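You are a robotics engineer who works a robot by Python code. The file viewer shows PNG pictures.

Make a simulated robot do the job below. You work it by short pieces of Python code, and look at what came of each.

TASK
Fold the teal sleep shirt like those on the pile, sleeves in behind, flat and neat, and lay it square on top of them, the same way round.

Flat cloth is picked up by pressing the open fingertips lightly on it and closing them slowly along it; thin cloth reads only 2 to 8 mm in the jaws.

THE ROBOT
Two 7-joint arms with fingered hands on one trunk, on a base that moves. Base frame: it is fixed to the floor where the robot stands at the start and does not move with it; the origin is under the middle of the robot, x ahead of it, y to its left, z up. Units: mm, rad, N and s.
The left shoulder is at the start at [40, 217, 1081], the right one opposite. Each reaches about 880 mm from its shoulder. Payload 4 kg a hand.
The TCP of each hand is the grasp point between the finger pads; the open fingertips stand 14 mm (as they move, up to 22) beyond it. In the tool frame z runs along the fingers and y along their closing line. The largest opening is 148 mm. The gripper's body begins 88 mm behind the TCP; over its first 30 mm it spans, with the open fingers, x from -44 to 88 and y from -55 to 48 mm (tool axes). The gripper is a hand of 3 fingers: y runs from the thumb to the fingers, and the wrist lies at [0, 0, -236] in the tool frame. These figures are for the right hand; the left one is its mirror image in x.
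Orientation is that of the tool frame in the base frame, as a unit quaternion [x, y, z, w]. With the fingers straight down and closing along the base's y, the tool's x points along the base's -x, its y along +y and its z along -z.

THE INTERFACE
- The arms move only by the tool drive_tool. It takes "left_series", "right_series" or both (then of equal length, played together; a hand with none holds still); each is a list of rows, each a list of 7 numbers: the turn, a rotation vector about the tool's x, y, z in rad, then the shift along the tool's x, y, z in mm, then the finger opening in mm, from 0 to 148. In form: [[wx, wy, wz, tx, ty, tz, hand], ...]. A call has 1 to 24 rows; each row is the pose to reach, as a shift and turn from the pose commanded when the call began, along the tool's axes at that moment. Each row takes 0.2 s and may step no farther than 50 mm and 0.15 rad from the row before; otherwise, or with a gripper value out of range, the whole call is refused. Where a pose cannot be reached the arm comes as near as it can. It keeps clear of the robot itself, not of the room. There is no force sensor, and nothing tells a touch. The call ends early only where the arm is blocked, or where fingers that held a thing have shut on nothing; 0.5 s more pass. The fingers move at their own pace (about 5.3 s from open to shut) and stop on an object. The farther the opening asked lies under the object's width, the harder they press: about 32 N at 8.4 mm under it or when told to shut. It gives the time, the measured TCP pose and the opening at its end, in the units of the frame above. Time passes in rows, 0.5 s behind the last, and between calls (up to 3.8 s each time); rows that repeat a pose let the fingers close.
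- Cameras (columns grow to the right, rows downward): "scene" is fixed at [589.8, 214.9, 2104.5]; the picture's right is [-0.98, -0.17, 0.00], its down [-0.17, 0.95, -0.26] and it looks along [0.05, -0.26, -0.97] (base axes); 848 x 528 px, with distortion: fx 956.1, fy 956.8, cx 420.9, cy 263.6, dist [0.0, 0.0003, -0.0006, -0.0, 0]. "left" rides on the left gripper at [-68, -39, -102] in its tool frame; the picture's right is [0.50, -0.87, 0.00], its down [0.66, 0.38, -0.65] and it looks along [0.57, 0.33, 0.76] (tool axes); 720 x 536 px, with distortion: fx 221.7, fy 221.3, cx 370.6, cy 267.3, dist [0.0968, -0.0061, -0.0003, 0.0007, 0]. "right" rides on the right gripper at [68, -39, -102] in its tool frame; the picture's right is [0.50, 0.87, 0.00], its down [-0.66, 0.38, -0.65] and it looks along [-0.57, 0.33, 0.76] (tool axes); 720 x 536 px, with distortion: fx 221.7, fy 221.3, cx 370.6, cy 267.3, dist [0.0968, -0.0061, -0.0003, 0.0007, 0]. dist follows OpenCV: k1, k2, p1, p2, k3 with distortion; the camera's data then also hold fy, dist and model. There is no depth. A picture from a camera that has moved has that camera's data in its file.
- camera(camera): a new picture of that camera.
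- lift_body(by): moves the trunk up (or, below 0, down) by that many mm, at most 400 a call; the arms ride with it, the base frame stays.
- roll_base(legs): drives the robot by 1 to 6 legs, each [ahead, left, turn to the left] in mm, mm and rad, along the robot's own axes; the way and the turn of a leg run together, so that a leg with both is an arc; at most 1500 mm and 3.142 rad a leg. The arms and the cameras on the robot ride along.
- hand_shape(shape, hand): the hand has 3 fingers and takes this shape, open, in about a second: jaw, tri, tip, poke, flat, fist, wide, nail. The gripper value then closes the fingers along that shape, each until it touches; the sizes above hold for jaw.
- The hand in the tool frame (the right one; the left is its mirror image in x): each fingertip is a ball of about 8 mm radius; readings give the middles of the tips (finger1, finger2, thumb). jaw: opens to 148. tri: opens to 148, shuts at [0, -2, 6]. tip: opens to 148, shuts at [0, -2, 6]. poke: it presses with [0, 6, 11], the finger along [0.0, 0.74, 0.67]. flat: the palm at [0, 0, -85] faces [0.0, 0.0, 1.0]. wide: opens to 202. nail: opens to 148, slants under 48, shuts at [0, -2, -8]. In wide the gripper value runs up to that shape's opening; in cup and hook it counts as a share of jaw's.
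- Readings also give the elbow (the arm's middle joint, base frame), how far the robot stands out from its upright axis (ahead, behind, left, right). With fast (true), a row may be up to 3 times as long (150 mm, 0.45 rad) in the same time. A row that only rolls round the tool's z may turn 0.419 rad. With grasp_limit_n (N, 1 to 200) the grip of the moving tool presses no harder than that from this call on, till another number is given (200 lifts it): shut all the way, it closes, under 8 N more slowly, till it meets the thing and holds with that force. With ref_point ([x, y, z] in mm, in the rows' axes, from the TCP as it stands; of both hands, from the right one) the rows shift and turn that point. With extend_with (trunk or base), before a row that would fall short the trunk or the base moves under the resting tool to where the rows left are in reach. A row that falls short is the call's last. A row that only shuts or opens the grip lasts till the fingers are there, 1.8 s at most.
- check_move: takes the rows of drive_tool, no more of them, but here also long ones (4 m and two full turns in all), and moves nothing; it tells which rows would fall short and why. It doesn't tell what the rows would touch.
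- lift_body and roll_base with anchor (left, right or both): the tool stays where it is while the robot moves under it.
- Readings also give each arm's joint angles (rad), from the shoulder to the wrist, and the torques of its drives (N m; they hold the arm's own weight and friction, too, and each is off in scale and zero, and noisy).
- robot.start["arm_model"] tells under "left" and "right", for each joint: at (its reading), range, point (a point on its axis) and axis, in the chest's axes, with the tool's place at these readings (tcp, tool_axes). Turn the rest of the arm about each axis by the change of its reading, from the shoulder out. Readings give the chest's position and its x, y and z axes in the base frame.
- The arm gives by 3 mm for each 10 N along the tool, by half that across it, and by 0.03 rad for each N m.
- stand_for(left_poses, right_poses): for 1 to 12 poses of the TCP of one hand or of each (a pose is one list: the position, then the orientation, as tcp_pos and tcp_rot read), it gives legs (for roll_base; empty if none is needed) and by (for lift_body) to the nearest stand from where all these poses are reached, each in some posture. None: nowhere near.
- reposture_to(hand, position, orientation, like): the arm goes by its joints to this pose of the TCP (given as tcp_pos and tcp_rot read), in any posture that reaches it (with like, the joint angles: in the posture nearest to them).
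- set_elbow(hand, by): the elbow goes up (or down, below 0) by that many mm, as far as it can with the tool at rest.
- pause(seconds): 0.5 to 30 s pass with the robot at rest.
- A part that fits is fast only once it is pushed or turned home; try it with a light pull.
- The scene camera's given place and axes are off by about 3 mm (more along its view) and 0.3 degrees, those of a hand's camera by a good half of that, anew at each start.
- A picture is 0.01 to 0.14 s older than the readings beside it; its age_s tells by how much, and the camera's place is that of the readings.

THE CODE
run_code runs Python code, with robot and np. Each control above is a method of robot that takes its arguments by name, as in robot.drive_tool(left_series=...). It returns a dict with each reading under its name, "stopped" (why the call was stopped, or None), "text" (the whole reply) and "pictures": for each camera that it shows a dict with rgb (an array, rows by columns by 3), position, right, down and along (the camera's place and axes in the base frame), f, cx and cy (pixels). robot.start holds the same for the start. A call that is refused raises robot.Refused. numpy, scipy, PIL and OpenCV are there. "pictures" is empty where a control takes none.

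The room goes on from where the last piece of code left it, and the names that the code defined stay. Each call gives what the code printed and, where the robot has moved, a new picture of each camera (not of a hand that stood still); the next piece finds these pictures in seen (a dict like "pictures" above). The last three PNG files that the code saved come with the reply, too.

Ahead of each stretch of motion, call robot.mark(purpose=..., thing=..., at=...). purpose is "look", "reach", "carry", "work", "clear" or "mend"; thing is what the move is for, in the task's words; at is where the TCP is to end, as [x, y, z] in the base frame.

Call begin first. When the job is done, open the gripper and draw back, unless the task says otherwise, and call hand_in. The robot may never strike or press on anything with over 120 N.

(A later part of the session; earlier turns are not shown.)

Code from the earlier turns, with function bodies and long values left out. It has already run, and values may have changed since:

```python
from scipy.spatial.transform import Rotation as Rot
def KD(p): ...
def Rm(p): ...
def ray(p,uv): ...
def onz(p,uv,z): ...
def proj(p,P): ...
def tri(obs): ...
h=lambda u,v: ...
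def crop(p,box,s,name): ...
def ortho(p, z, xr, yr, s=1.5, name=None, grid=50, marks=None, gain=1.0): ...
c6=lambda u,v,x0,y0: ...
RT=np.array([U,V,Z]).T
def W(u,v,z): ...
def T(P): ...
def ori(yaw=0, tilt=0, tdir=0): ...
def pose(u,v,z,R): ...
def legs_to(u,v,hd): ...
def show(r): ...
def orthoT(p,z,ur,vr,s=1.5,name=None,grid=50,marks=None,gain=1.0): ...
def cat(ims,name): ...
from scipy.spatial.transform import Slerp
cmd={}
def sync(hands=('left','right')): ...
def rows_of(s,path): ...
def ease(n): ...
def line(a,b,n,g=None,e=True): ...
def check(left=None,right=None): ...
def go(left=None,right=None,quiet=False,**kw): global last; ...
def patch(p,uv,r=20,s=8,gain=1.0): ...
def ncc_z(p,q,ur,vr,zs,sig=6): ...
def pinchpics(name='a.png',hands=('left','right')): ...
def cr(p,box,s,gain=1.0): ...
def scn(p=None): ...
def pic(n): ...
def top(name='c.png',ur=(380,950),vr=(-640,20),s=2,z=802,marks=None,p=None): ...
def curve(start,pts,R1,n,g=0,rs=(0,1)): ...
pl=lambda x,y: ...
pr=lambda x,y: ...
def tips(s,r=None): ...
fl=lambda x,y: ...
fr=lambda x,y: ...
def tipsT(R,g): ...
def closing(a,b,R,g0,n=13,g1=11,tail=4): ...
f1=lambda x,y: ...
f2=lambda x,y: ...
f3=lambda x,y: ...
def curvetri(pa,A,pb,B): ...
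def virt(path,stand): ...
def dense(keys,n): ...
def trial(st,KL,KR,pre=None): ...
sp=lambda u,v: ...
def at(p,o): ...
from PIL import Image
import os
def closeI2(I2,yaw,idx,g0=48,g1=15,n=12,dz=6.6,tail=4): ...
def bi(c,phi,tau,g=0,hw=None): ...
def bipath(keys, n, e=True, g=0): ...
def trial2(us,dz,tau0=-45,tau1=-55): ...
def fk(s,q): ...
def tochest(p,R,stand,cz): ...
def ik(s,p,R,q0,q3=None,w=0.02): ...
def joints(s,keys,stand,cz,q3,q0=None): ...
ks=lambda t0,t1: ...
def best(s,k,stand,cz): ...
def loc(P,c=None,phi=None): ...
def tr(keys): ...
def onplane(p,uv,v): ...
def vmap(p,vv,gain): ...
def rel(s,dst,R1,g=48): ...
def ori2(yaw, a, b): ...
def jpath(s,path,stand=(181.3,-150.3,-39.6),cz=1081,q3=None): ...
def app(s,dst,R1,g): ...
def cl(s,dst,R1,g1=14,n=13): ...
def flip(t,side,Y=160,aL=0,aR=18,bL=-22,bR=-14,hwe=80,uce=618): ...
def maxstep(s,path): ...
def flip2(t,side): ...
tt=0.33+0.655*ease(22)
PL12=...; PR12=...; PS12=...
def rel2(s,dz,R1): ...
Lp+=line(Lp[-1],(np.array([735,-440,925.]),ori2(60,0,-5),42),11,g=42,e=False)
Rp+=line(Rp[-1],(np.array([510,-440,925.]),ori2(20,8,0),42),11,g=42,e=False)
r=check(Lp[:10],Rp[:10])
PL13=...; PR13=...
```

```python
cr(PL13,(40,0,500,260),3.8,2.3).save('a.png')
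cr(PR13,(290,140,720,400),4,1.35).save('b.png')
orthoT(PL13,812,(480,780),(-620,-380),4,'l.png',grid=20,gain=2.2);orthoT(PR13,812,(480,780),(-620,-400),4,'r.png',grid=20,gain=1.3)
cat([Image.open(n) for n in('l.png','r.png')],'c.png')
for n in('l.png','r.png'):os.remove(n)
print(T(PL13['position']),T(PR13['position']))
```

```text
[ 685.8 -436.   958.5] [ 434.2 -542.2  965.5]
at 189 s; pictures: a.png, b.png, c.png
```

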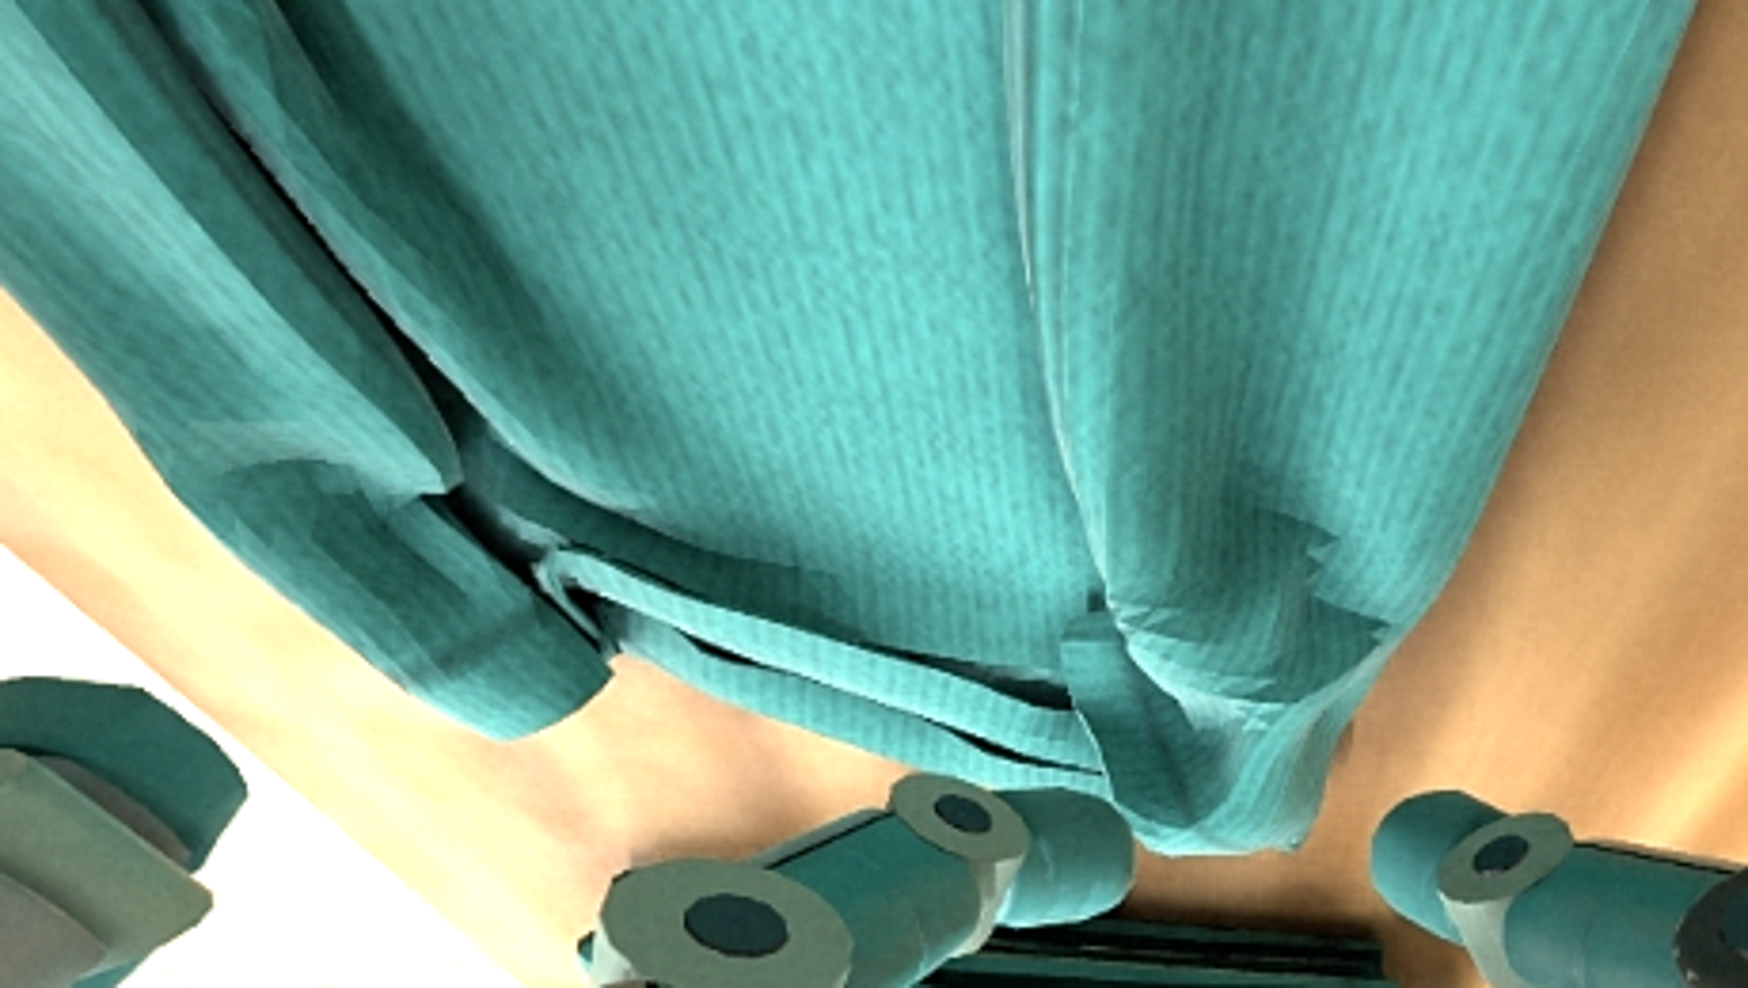

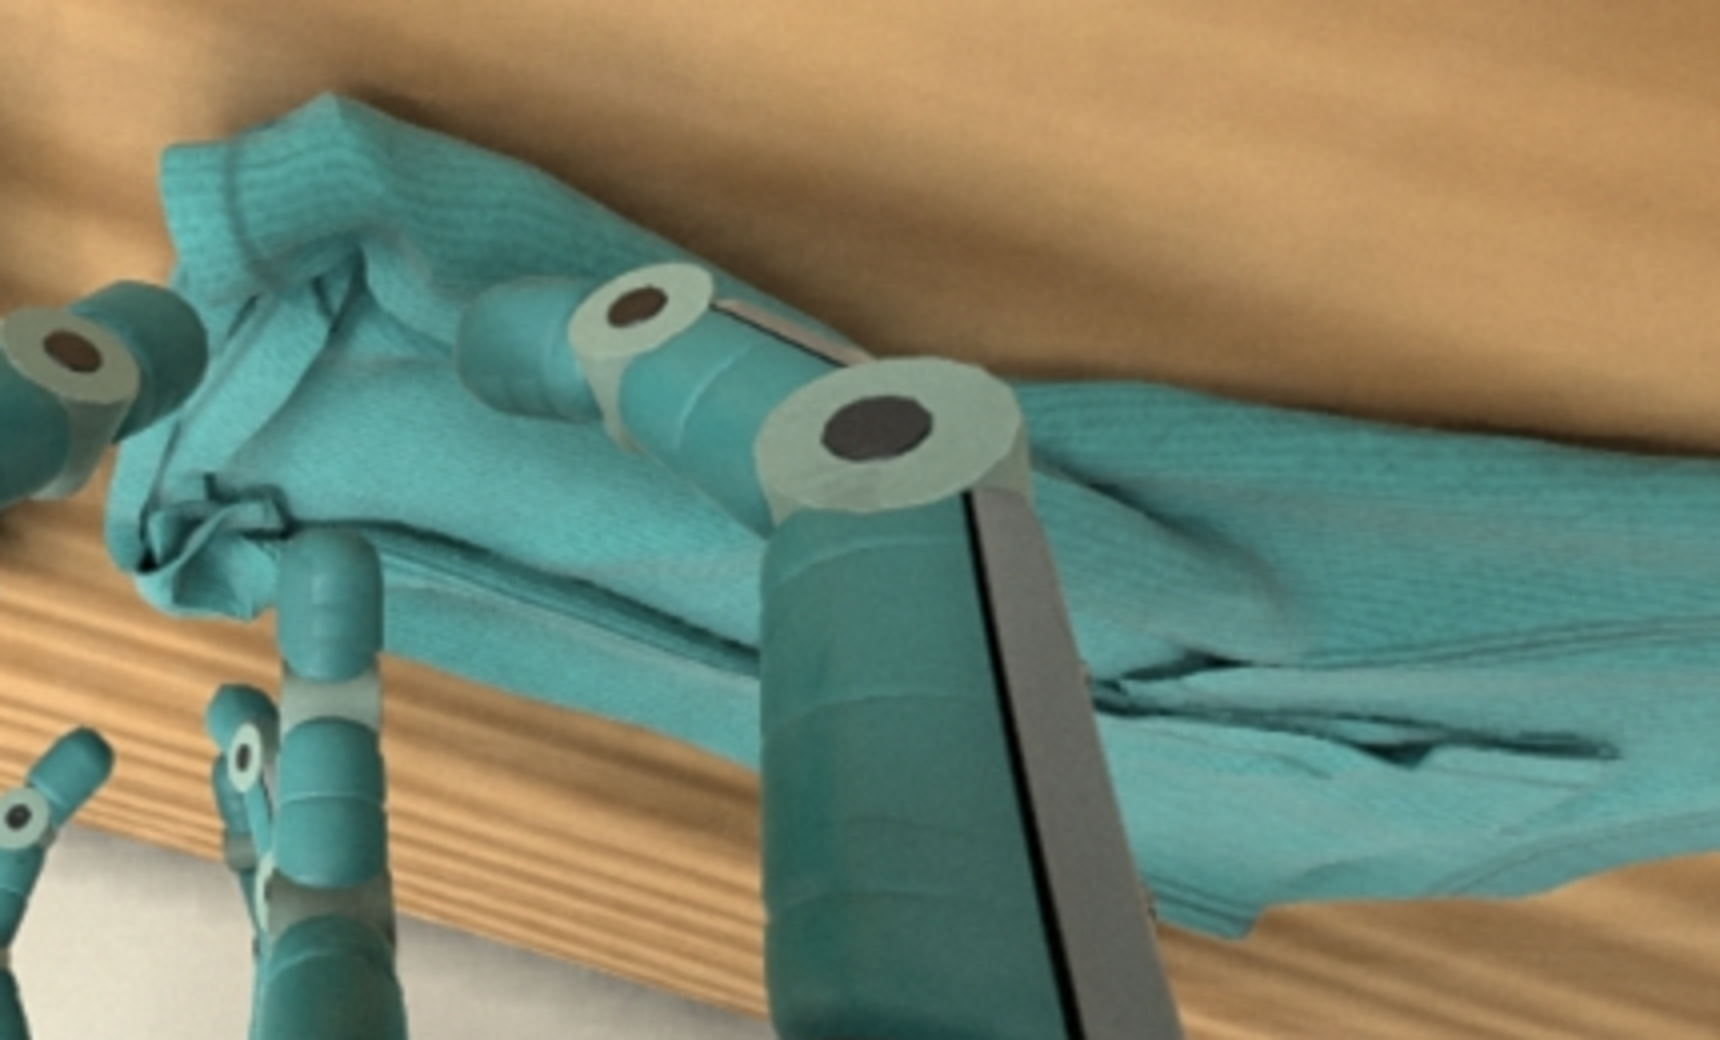

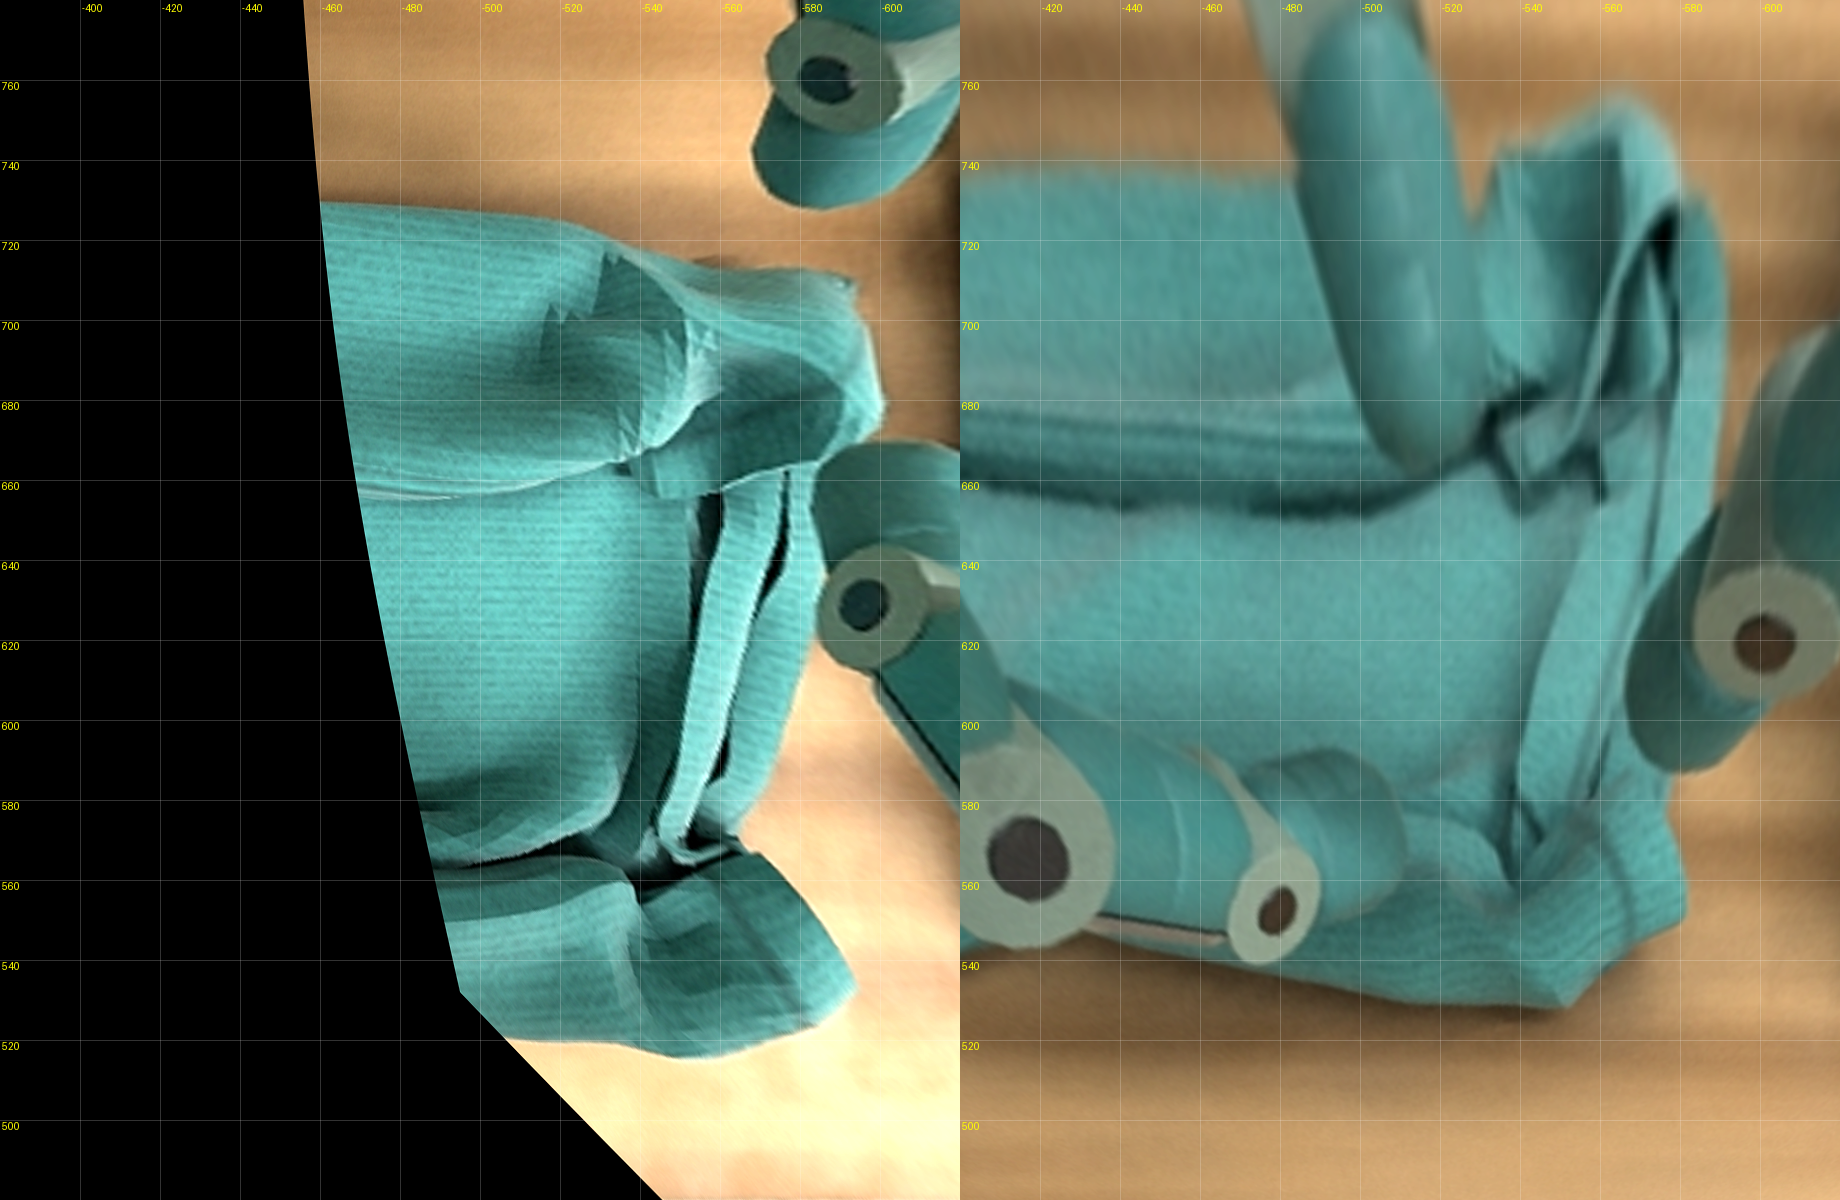

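```python
RLc=ori(135,15,285);RRw=ori(73,20,-17)
dL=np.array([622,-225,885.]);dR=np.array([500,-345,905.])
Lp=curve(cmd['left'],[(cmd['left'][0]+dL)/2+[8,0,12],dL],RLc,15,g=48)
Rp=curve(cmd['right'],[(cmd['right'][0]+dR)/2+[-8,0,8],dR],RRw,15,g=48)
print(maxstep('left',Lp),maxstep('right',Rp))
r=check(Lp,Rp)
# look ahead
r2=check(Lp[-1:]+[(np.array([618,-235,818.]),RLc,48),(np.array([700,-225,930.]),RLc,0),(np.array([810,-220,940.]),ori2(135,0,-10),0),(np.array([810,-220,940.]),ori2(135,0,-10),0),(np.array([810,-220,940.]),ori2(135,0,-10),0),(np.array([566,-240,825.]),ori2(140,20,-10),0)],
   [Rp[7],Rp[-1]]+[Rp[-1],(np.array([600,-220,870.]),RRw,48),(np.array([640,-190,818.]),RRw,48),(np.array([690,-218,825.]),ori(53,25,-20),0),Rp[-1]])
```

```text
(np.float64(28.7), 0.013) (np.float64(17.1), 0.136)
every row is in reach
left fingertips at the last pose, as now bent (base frame): [[634.0, 1.0, 875.0], [678.0, -20.0, 887.0], [675.0, 29.0, 875.0]]
right fingertips at the last pose, as now bent (base frame): [[579.0, -176.0, 894.0], [576.0, -126.0, 894.0], [618.0, -149.0, 909.0]]
left hand would fall short: row 7 (row 7: joint 4 at its end (1 is at the shoulder); short by 53.0 mm and 0.07 rad; the last pose is in reach with the trunk moved by 100.0 mm; with extend_with the robot looks for a place from which the rows are in reach)
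left fingertips at the last pose, as now bent (base frame): [[590.0, -34.0, 809.0], [633.0, -52.0, 827.0], [626.0, -2.0, 822.0]]
right fingertips at the last pose, as now bent (base frame): [[579.0, -176.0, 894.0], [576.0, -126.0, 894.0], [618.0, -149.0, 909.0]]
at 189 s; pictures: scene
```

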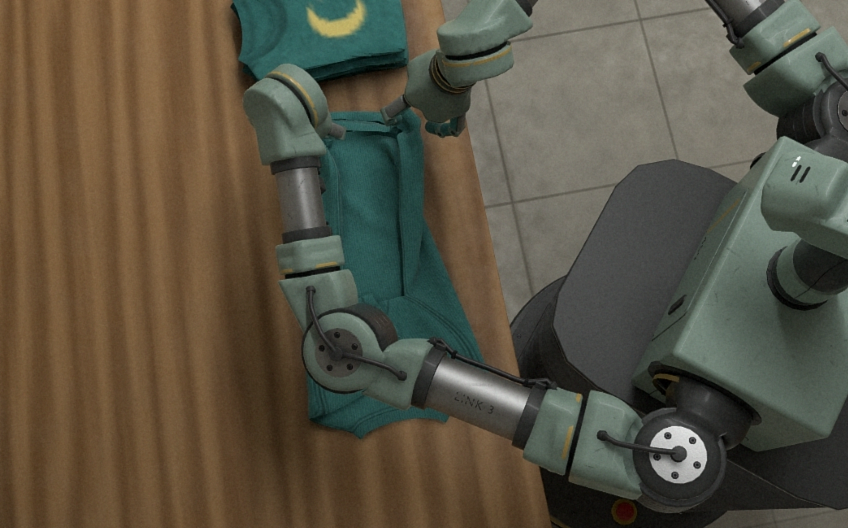

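```python
robot.mark(purpose='mend',thing='teal sleep shirt, far sleeve cuff',at=list(map(float,W(618,-235,818))))
go(Lp,Rp)
PL14=pic('left');PR14=pic('right');PS14=pic('scene')
top('c.png',ur=(440,820),vr=(-640,-40),s=2.5,z=805,p=PS14)
orthoT(PL14,808,(490,770),(-350,-100),3.5,'l.png',grid=20,gain=2.2);orthoT(PR14,808,(490,770),(-350,-100),3.5,'r.png',grid=20,gain=1.3)
cat([Image.open(n) for n in('l.png','r.png')],'b.png')
for n in('l.png','r.png'):os.remove(n)
print(T(PL14['position']),T(PR14['position']))
```

```text
stopped None t 193.5 base [ 181.3 -150.3] -19.3 chest z 1081.2
left tcp [ 622.3 -224.2  884.5] gap 48.1 tips [[-26.9, 16.4, 6.5], [28.0, 15.3, 5.9], [0.3, -31.5, 6.7]] 
   q [1.234, 0.998, -1.007, 2.416, -2.375, 2.086, 2.11] tq [17.52, 1.61, 7.59, 0.24, -0.09, -0.08, -0.23] elbow [ 704.1   81.8 1025. ]
right tcp [ 500.8 -345.1  904.4] gap 48.1 tips [[27.0, 16.3, 6.0], [-27.4, 16.6, 5.9], [0.0, -31.4, 5.6]] 
   q [1.97, 0.115, -1.778, 2.227, -2.142, 1.494, 1.319] tq [11.66, -1.54, 3.57, -0.13, -0.52, -0.13, -0.06] elbow [ 329.6 -567.6 1219. ]
left meas-cmd [ 0.3  0.8 -0.5] rot err 0.007
right meas-cmd [ 0.8 -0.1 -0.6] rot err 0.003
[ 596.8 -125.   962.3] [ 482.3 -410.4 1014.3]
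at 194 s; pictures: scene, right, left, c.png, b.png
```

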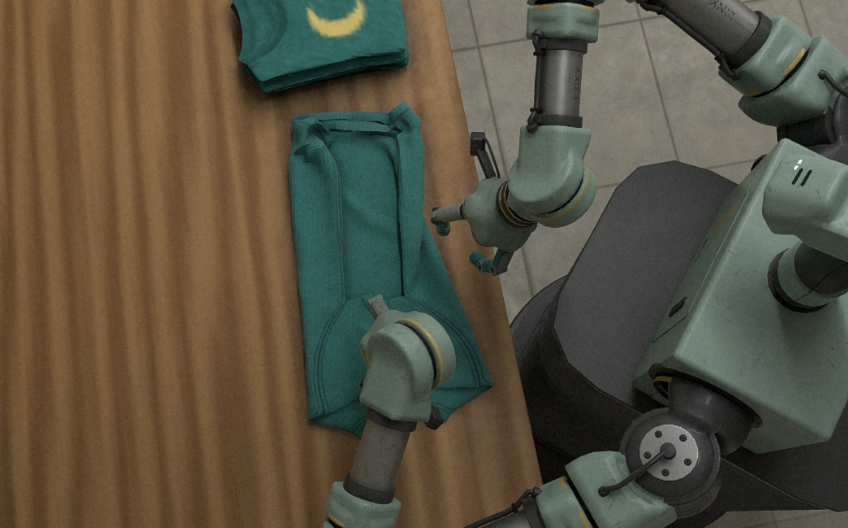

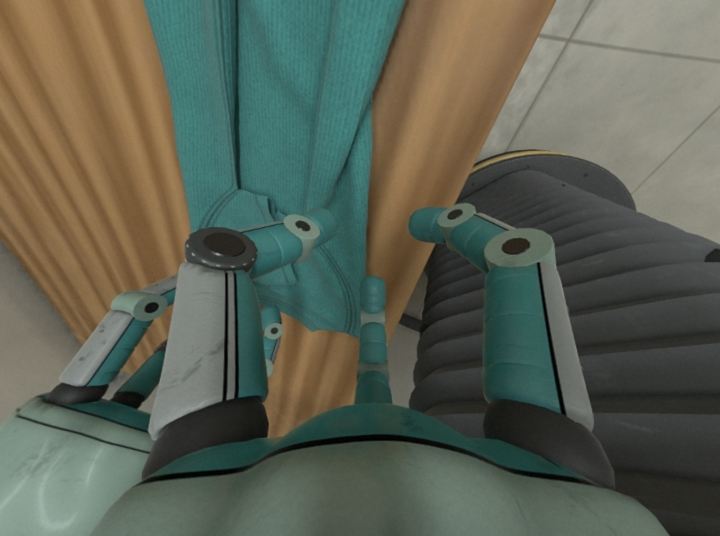

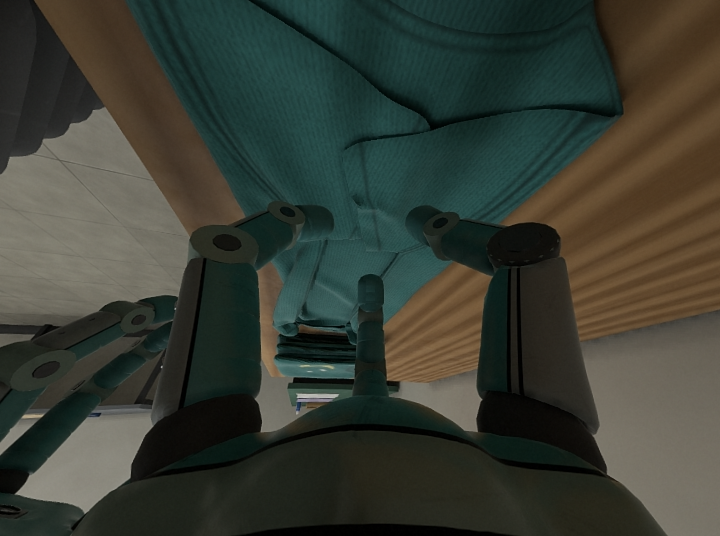

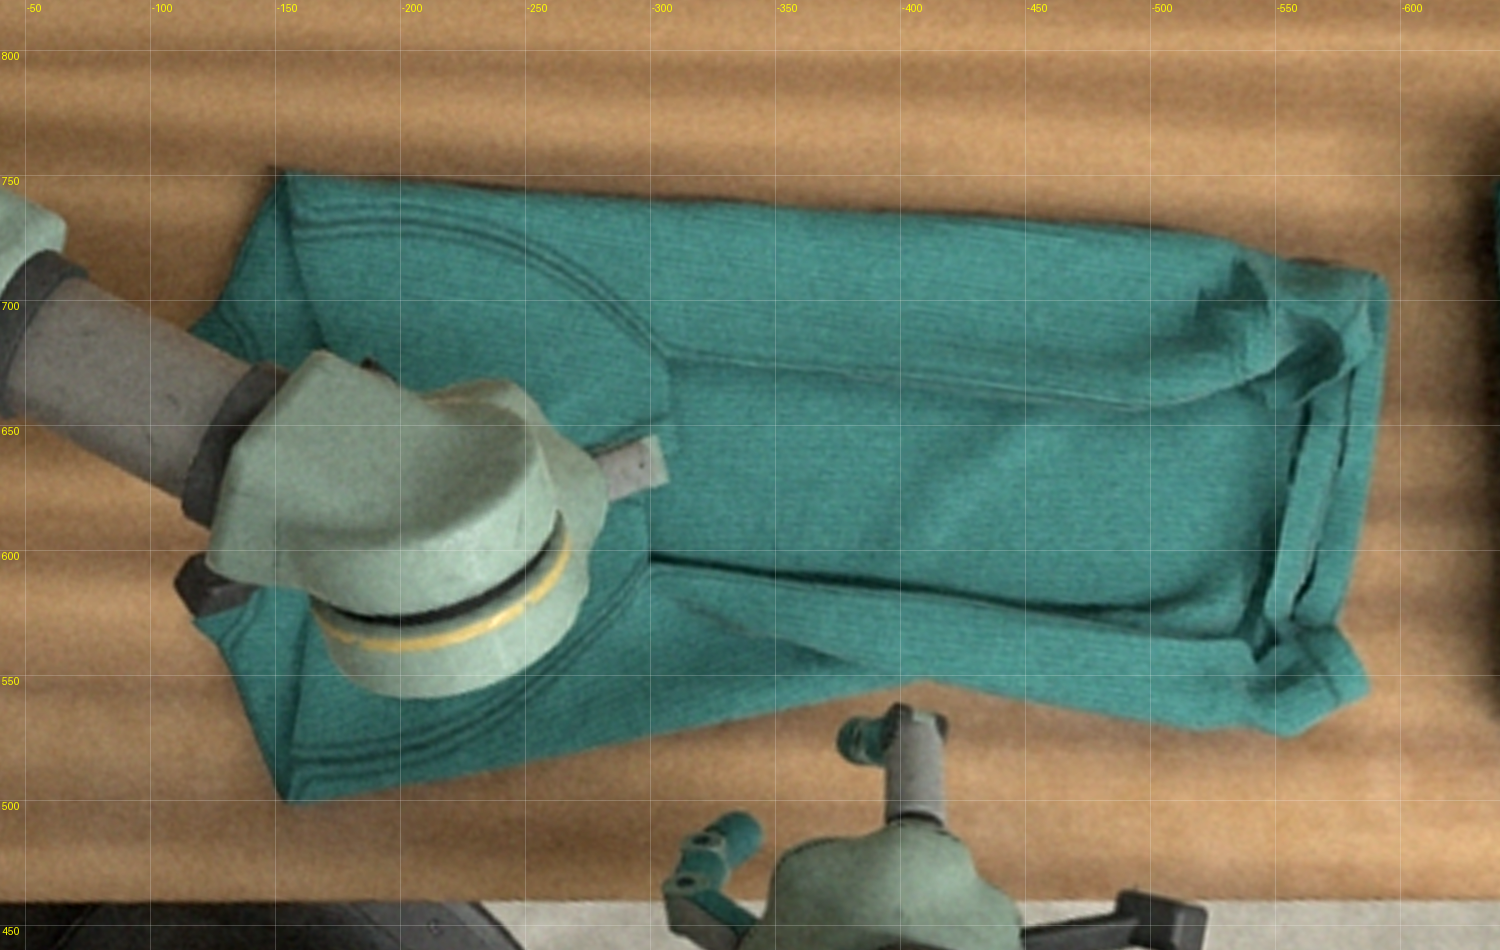

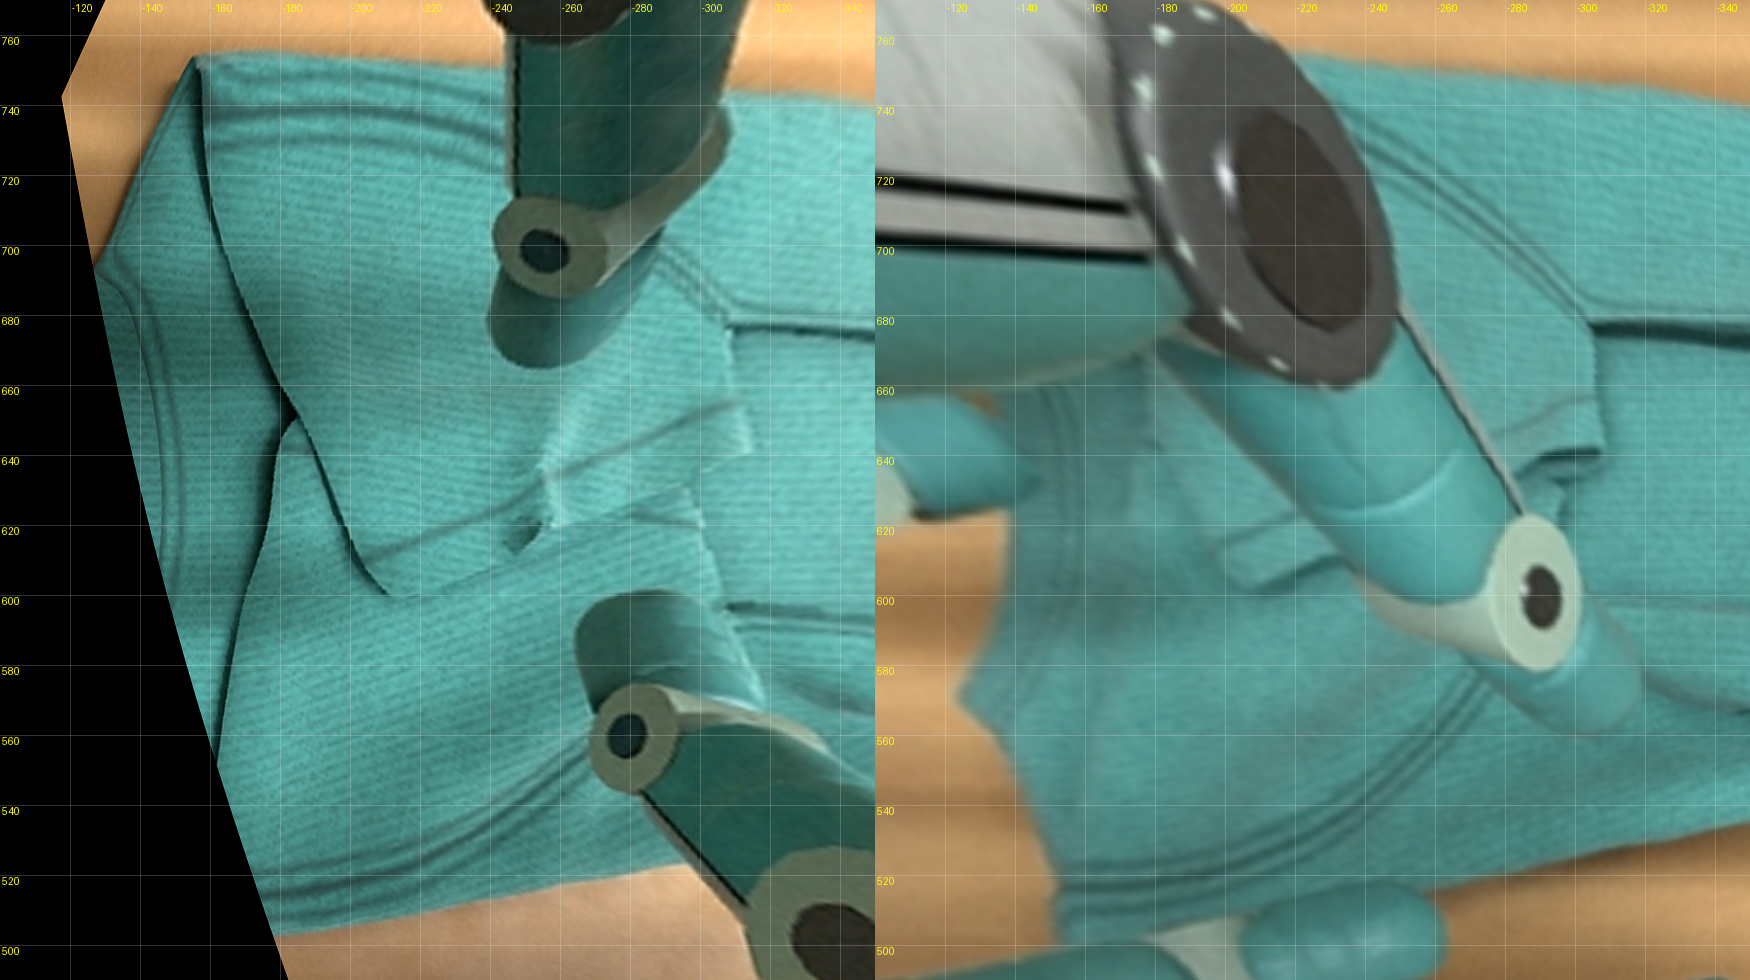

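```python
def pinchpose(S,yaw,i_st,i_mv,g,dz,side):
    # S: ball middle of the standing digit; the moving digit is dz higher; side: lean (deg) that lifts the third digit
    ang={2:yaw-90};o=tipsT(ori(yaw),g)
    ax=o[i_mv]-o[i_st];d=np.linalg.norm(ax);ax/=d;k=3-i_st-i_mv;sd=o[k]-(o[i_mv]+o[i_st])/2;sd/=np.linalg.norm(sd)
    R=Rot.from_matrix(RT)*Rot.from_rotvec(np.cross(ax,[0,0,1])*np.arcsin(dz/d))*Rot.from_rotvec(np.cross(sd,[0,0,1])*np.radians(side))*Rot.from_matrix(RT).inv()*ori(yaw)
    return np.array(S,float)-tipsT(R,g)[i_st],R,g
o=tipsT(ori(142),48);print(np.degrees(np.arctan2(o[:,1],o[:,0])))
Sf=np.array([639,-229,813.3])
P=pinchpose(Sf,142,2,1,48,5.5,14);print(P[0],(P[0]+tipsT(P[1],48)).round(1))
Lp=line(cmd['left'],P,7,g=48)
r=check(Lp)
if 'every row' in r['text']:
    go(Lp);print(tips('left').round(1))
    PL15=pic('left');PR15=pic('right')
    cat([cr(PL15,(250,120,490,330),3.7,2.2),cr(PR15,(190,170,350,330),4.8,1.3)],'a.png')
```

```text
[-68. 172.  52.]
[ 619.6 -252.   825.7] [[ 631.9 -282.1  827.6]
 [ 587.9 -249.7  818.8]
 [ 639.  -229.   813.3]]
every row is in reach
left fingertips at the last pose, as now bent (base frame): [[639.0, -31.0, 819.0], [691.0, -46.0, 827.0], [679.0, 7.0, 813.0]]
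stopped None t 195.3 base [ 181.3 -150.3] -19.3 chest z 1081.2
left tcp [ 619.8 -251.8  826.1] gap 48.2 tips [[-26.9, 16.4, 6.5], [28.0, 15.3, 5.9], [-0.5, -30.6, 5.9]] 
   q [1.065, 0.932, -1.025, 2.334, -2.471, 1.983, 2.239] tq [16.83, 2.25, 7.13, 0.65, -0.03, -0.21, -0.23] elbow [697.6  67.1 980. ]
right tcp [ 500.3 -344.7  904.3] gap 48.1 tips [[27.0, 16.3, 6.0], [-27.4, 16.6, 5.9], [0.0, -31.4, 5.6]] 
   q [1.97, 0.113, -1.778, 2.229, -2.142, 1.494, 1.321] tq [11.8, -1.5, 3.64, -0.51, -0.42, -0.2, -0.08] elbow [ 329.6 -567.6 1219. ]
left meas-cmd [0.2 0.3 0.4] rot err 0.004
right meas-cmd [ 0.3  0.3 -0.7] rot err 0.003
[[ 588.5 -250.3  818.8]
 [ 632.7 -281.4  828.1]
 [ 638.  -229.5  814. ]]
at 195 s; pictures: scene, left, a.png
```

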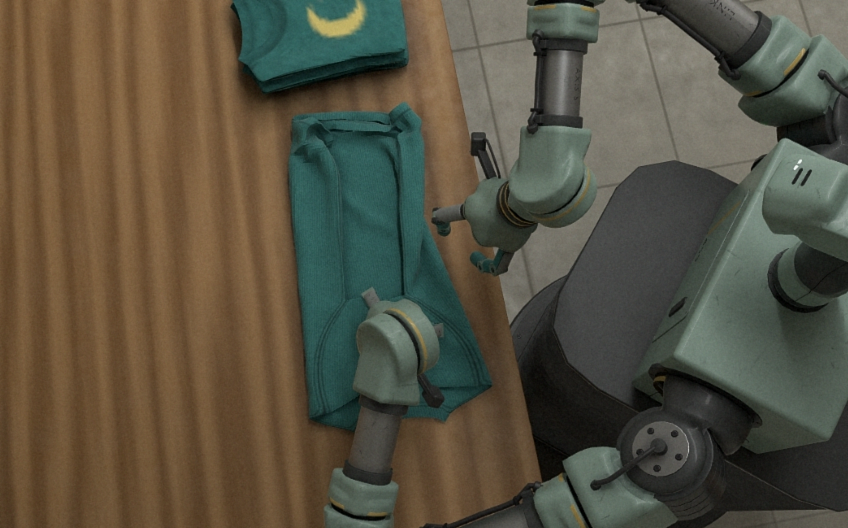

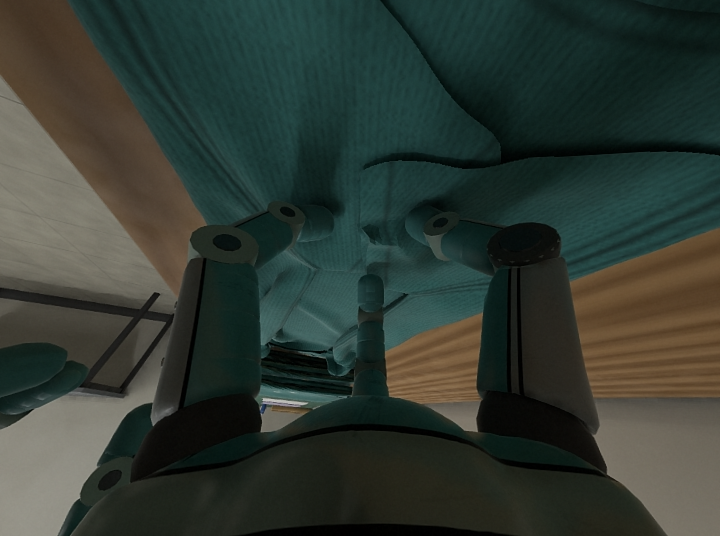

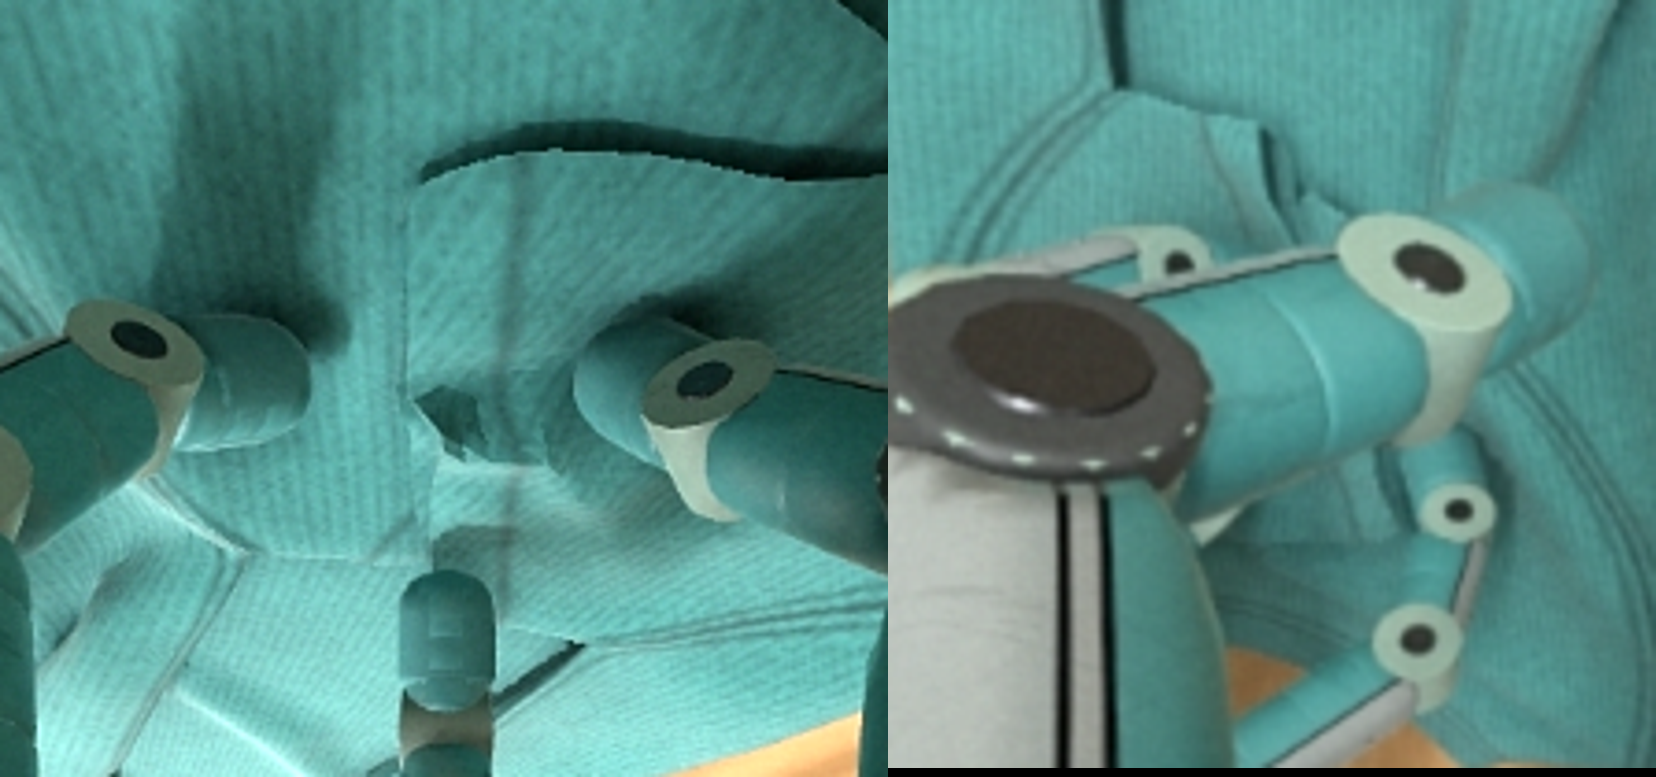

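```python
def pinchclose(S,yaw,i_st,i_mv,dz0,dz1,side,g0=48,g1=11,n=13,tail=4):
    out=[]
    for i in range(n):
        t=(i+1)/n;dz=np.interp(t,[0,.15,1],[dz0,dz1,dz1])
        out.append(pinchpose(S,yaw,i_st,i_mv,g0+(g1-g0)*t,dz,side))
    return out+[(out[-1][0],out[-1][1],0)]*tail
Lp=pinchclose(Sf,142,2,1,5.5,4,14)
r=check(Lp)
if 'every row' in r['text']:
    go(Lp,grasp_limit_n=6);print(tips('left').round(1))
    PL16=pic('left')
    cr(PL16,(250,120,490,330),3.7,2.2).save('a.png')
```

```text
every row is in reach
left fingertips at the last pose, as now bent (base frame): [[644.0, -13.0, 818.0], [697.0, -28.0, 824.0], [684.0, 23.0, 808.0]]
stopped None t 199.5 base [ 181.3 -150.3] -19.3 chest z 1081.2
left tcp [ 631.2 -237.8  822.8] gap 11.9 tips [[-6.5, 4.9, 3.9], [8.5, 5.0, 3.9], [0.6, -10.9, 4.1]] 
   q [0.986, 1.007, -0.942, 2.283, -2.351, 1.88, 2.175] tq [16.81, 3.31, 8.01, 1.15, 0.17, -0.12, -0.24] elbow [688.8  98.1 978. ]
right tcp [ 500.4 -344.8  904.2] gap 48.1 tips [[27.0, 16.3, 6.0], [-27.4, 16.6, 5.9], [0.0, -31.4, 5.6]] 
   q [1.97, 0.115, -1.778, 2.229, -2.142, 1.494, 1.321] tq [11.96, -1.31, 3.53, -0.6, -0.47, -0.19, -0.1] elbow [ 329.6 -567.6 1219. ]
left meas-cmd [-0.2 -0.2  0.2] rot err 0.007
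right meas-cmd [ 0.4  0.2 -0.8] rot err 0.003
[[ 622.8 -238.8  819.6]
 [ 634.8 -247.6  821.5]
 [ 637.9 -231.   816. ]]
at 200 s; pictures: scene, left, a.png
```

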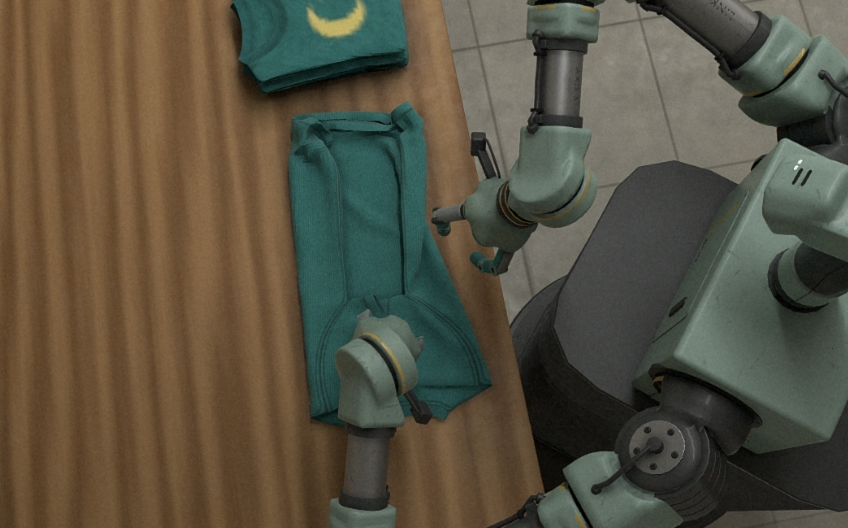

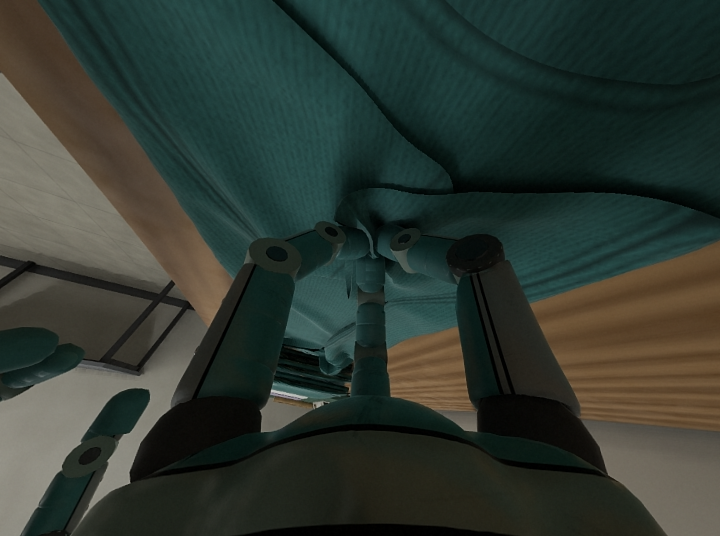

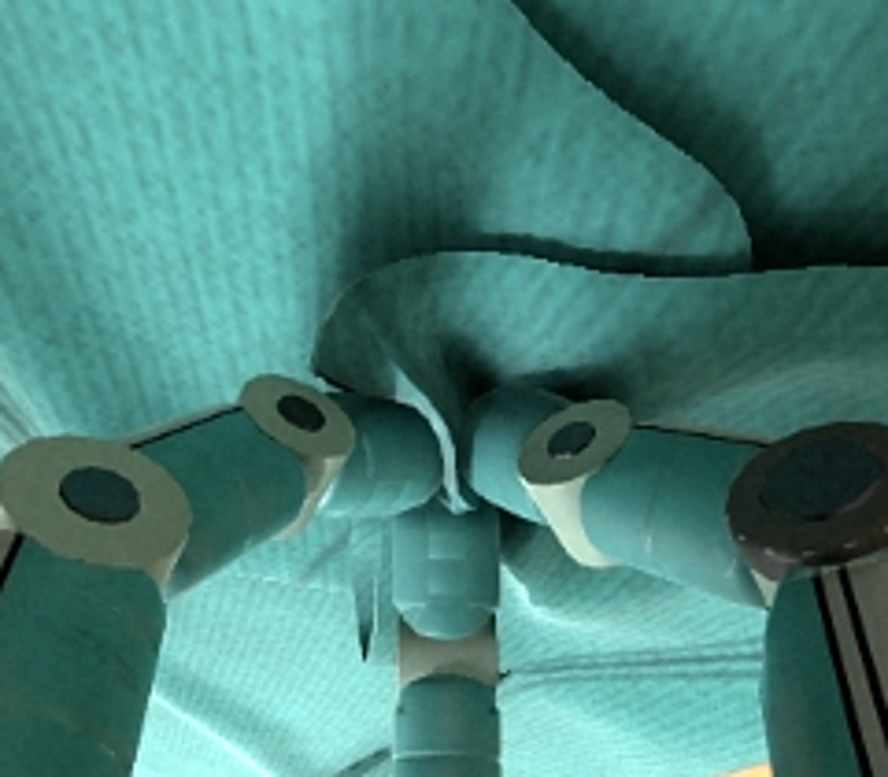

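```python
RLup=ori2(140,-24,-10)
Lp=curve(cmd['left'],[(652,-236,878),(712,-233,918),(782,-230,920)],RLup,11,g=0);Lp+=[Lp[-1]]*4
dR=np.array([622,-200,868.])
Rp=[cmd['right']]*5+curve(cmd['right'],[(560,-268,897),dR],RRw,10,g=48)
print(maxstep('left',Lp),maxstep('right',Rp))
r=check(Lp,Rp)
if 'every row' in r['text']:
    robot.mark(purpose='mend',thing='teal sleep shirt, near sleeve',at=list(map(float,W(640,-195,818))))
    go(Lp,Rp)
    PL17=pic('left');PR17=pic('right');PS17=pic('scene')
    top('c.png',ur=(440,820),vr=(-640,-40),s=2.5,z=805,p=PS17)
    orthoT(PL17,806,(490,770),(-350,-100),3.5,'l.png',grid=20,gain=2.2);orthoT(PR17,806,(490,770),(-350,-100),3.5,'r.png',grid=20,gain=1.3)
    cat([Image.open(n) for n in('l.png','r.png')],'b.png')
    for n in('l.png','r.png'):os.remove(n)
    print(T(PL17['position']),T(PR17['position']))
```

```text
(np.float64(24.9), 0.044) (np.float64(25.4), 0.0)
every row is in reach
left fingertips at the last pose, as now bent (base frame): [[804.0, 53.0, 919.0], [819.0, 47.0, 916.0], [815.0, 64.0, 912.0]]
right fingertips at the last pose, as now bent (base frame): [[641.0, 0.0, 856.0], [638.0, 55.0, 856.0], [685.0, 30.0, 873.0]]
stopped None t 203.0 base [ 181.3 -150.3] -19.3 chest z 1081.2
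left tcp [ 782.8 -229.7  920.1] gap 9.5 tips [[-6.5, 4.9, 3.9], [7.9, 4.2, 4.5], [0.3, -9.9, 5.0]] 
   q [1.489, 0.89, -1.229, 1.299, -2.087, 2.314, 1.215] tq [23.79, -0.1, 8.92, 0.96, 0.64, 0.34, -0.23] elbow [ 716.8   35.5 1071. ]
right tcp [ 621.8 -199.9  867.3] gap 48.1 tips [[27.0, 16.3, 6.0], [-27.4, 16.6, 5.9], [0.0, -31.4, 5.6]] 
   q [1.869, -0.386, -1.78, 1.614, -2.098, 1.491, 1.211] tq [11.29, 0.48, 3.91, -0.77, -0.52, -0.29, -0.09] elbow [ 423.1 -415.6 1172. ]
left meas-cmd [0.8 0.3 0.1] rot err 0.008
right meas-cmd [-0.2  0.1 -0.7] rot err 0.005
[ 797.2 -138.4 1009.6] [ 603.4 -265.2  977.2]
at 203 s; pictures: scene, right, left, c.png, b.png
```

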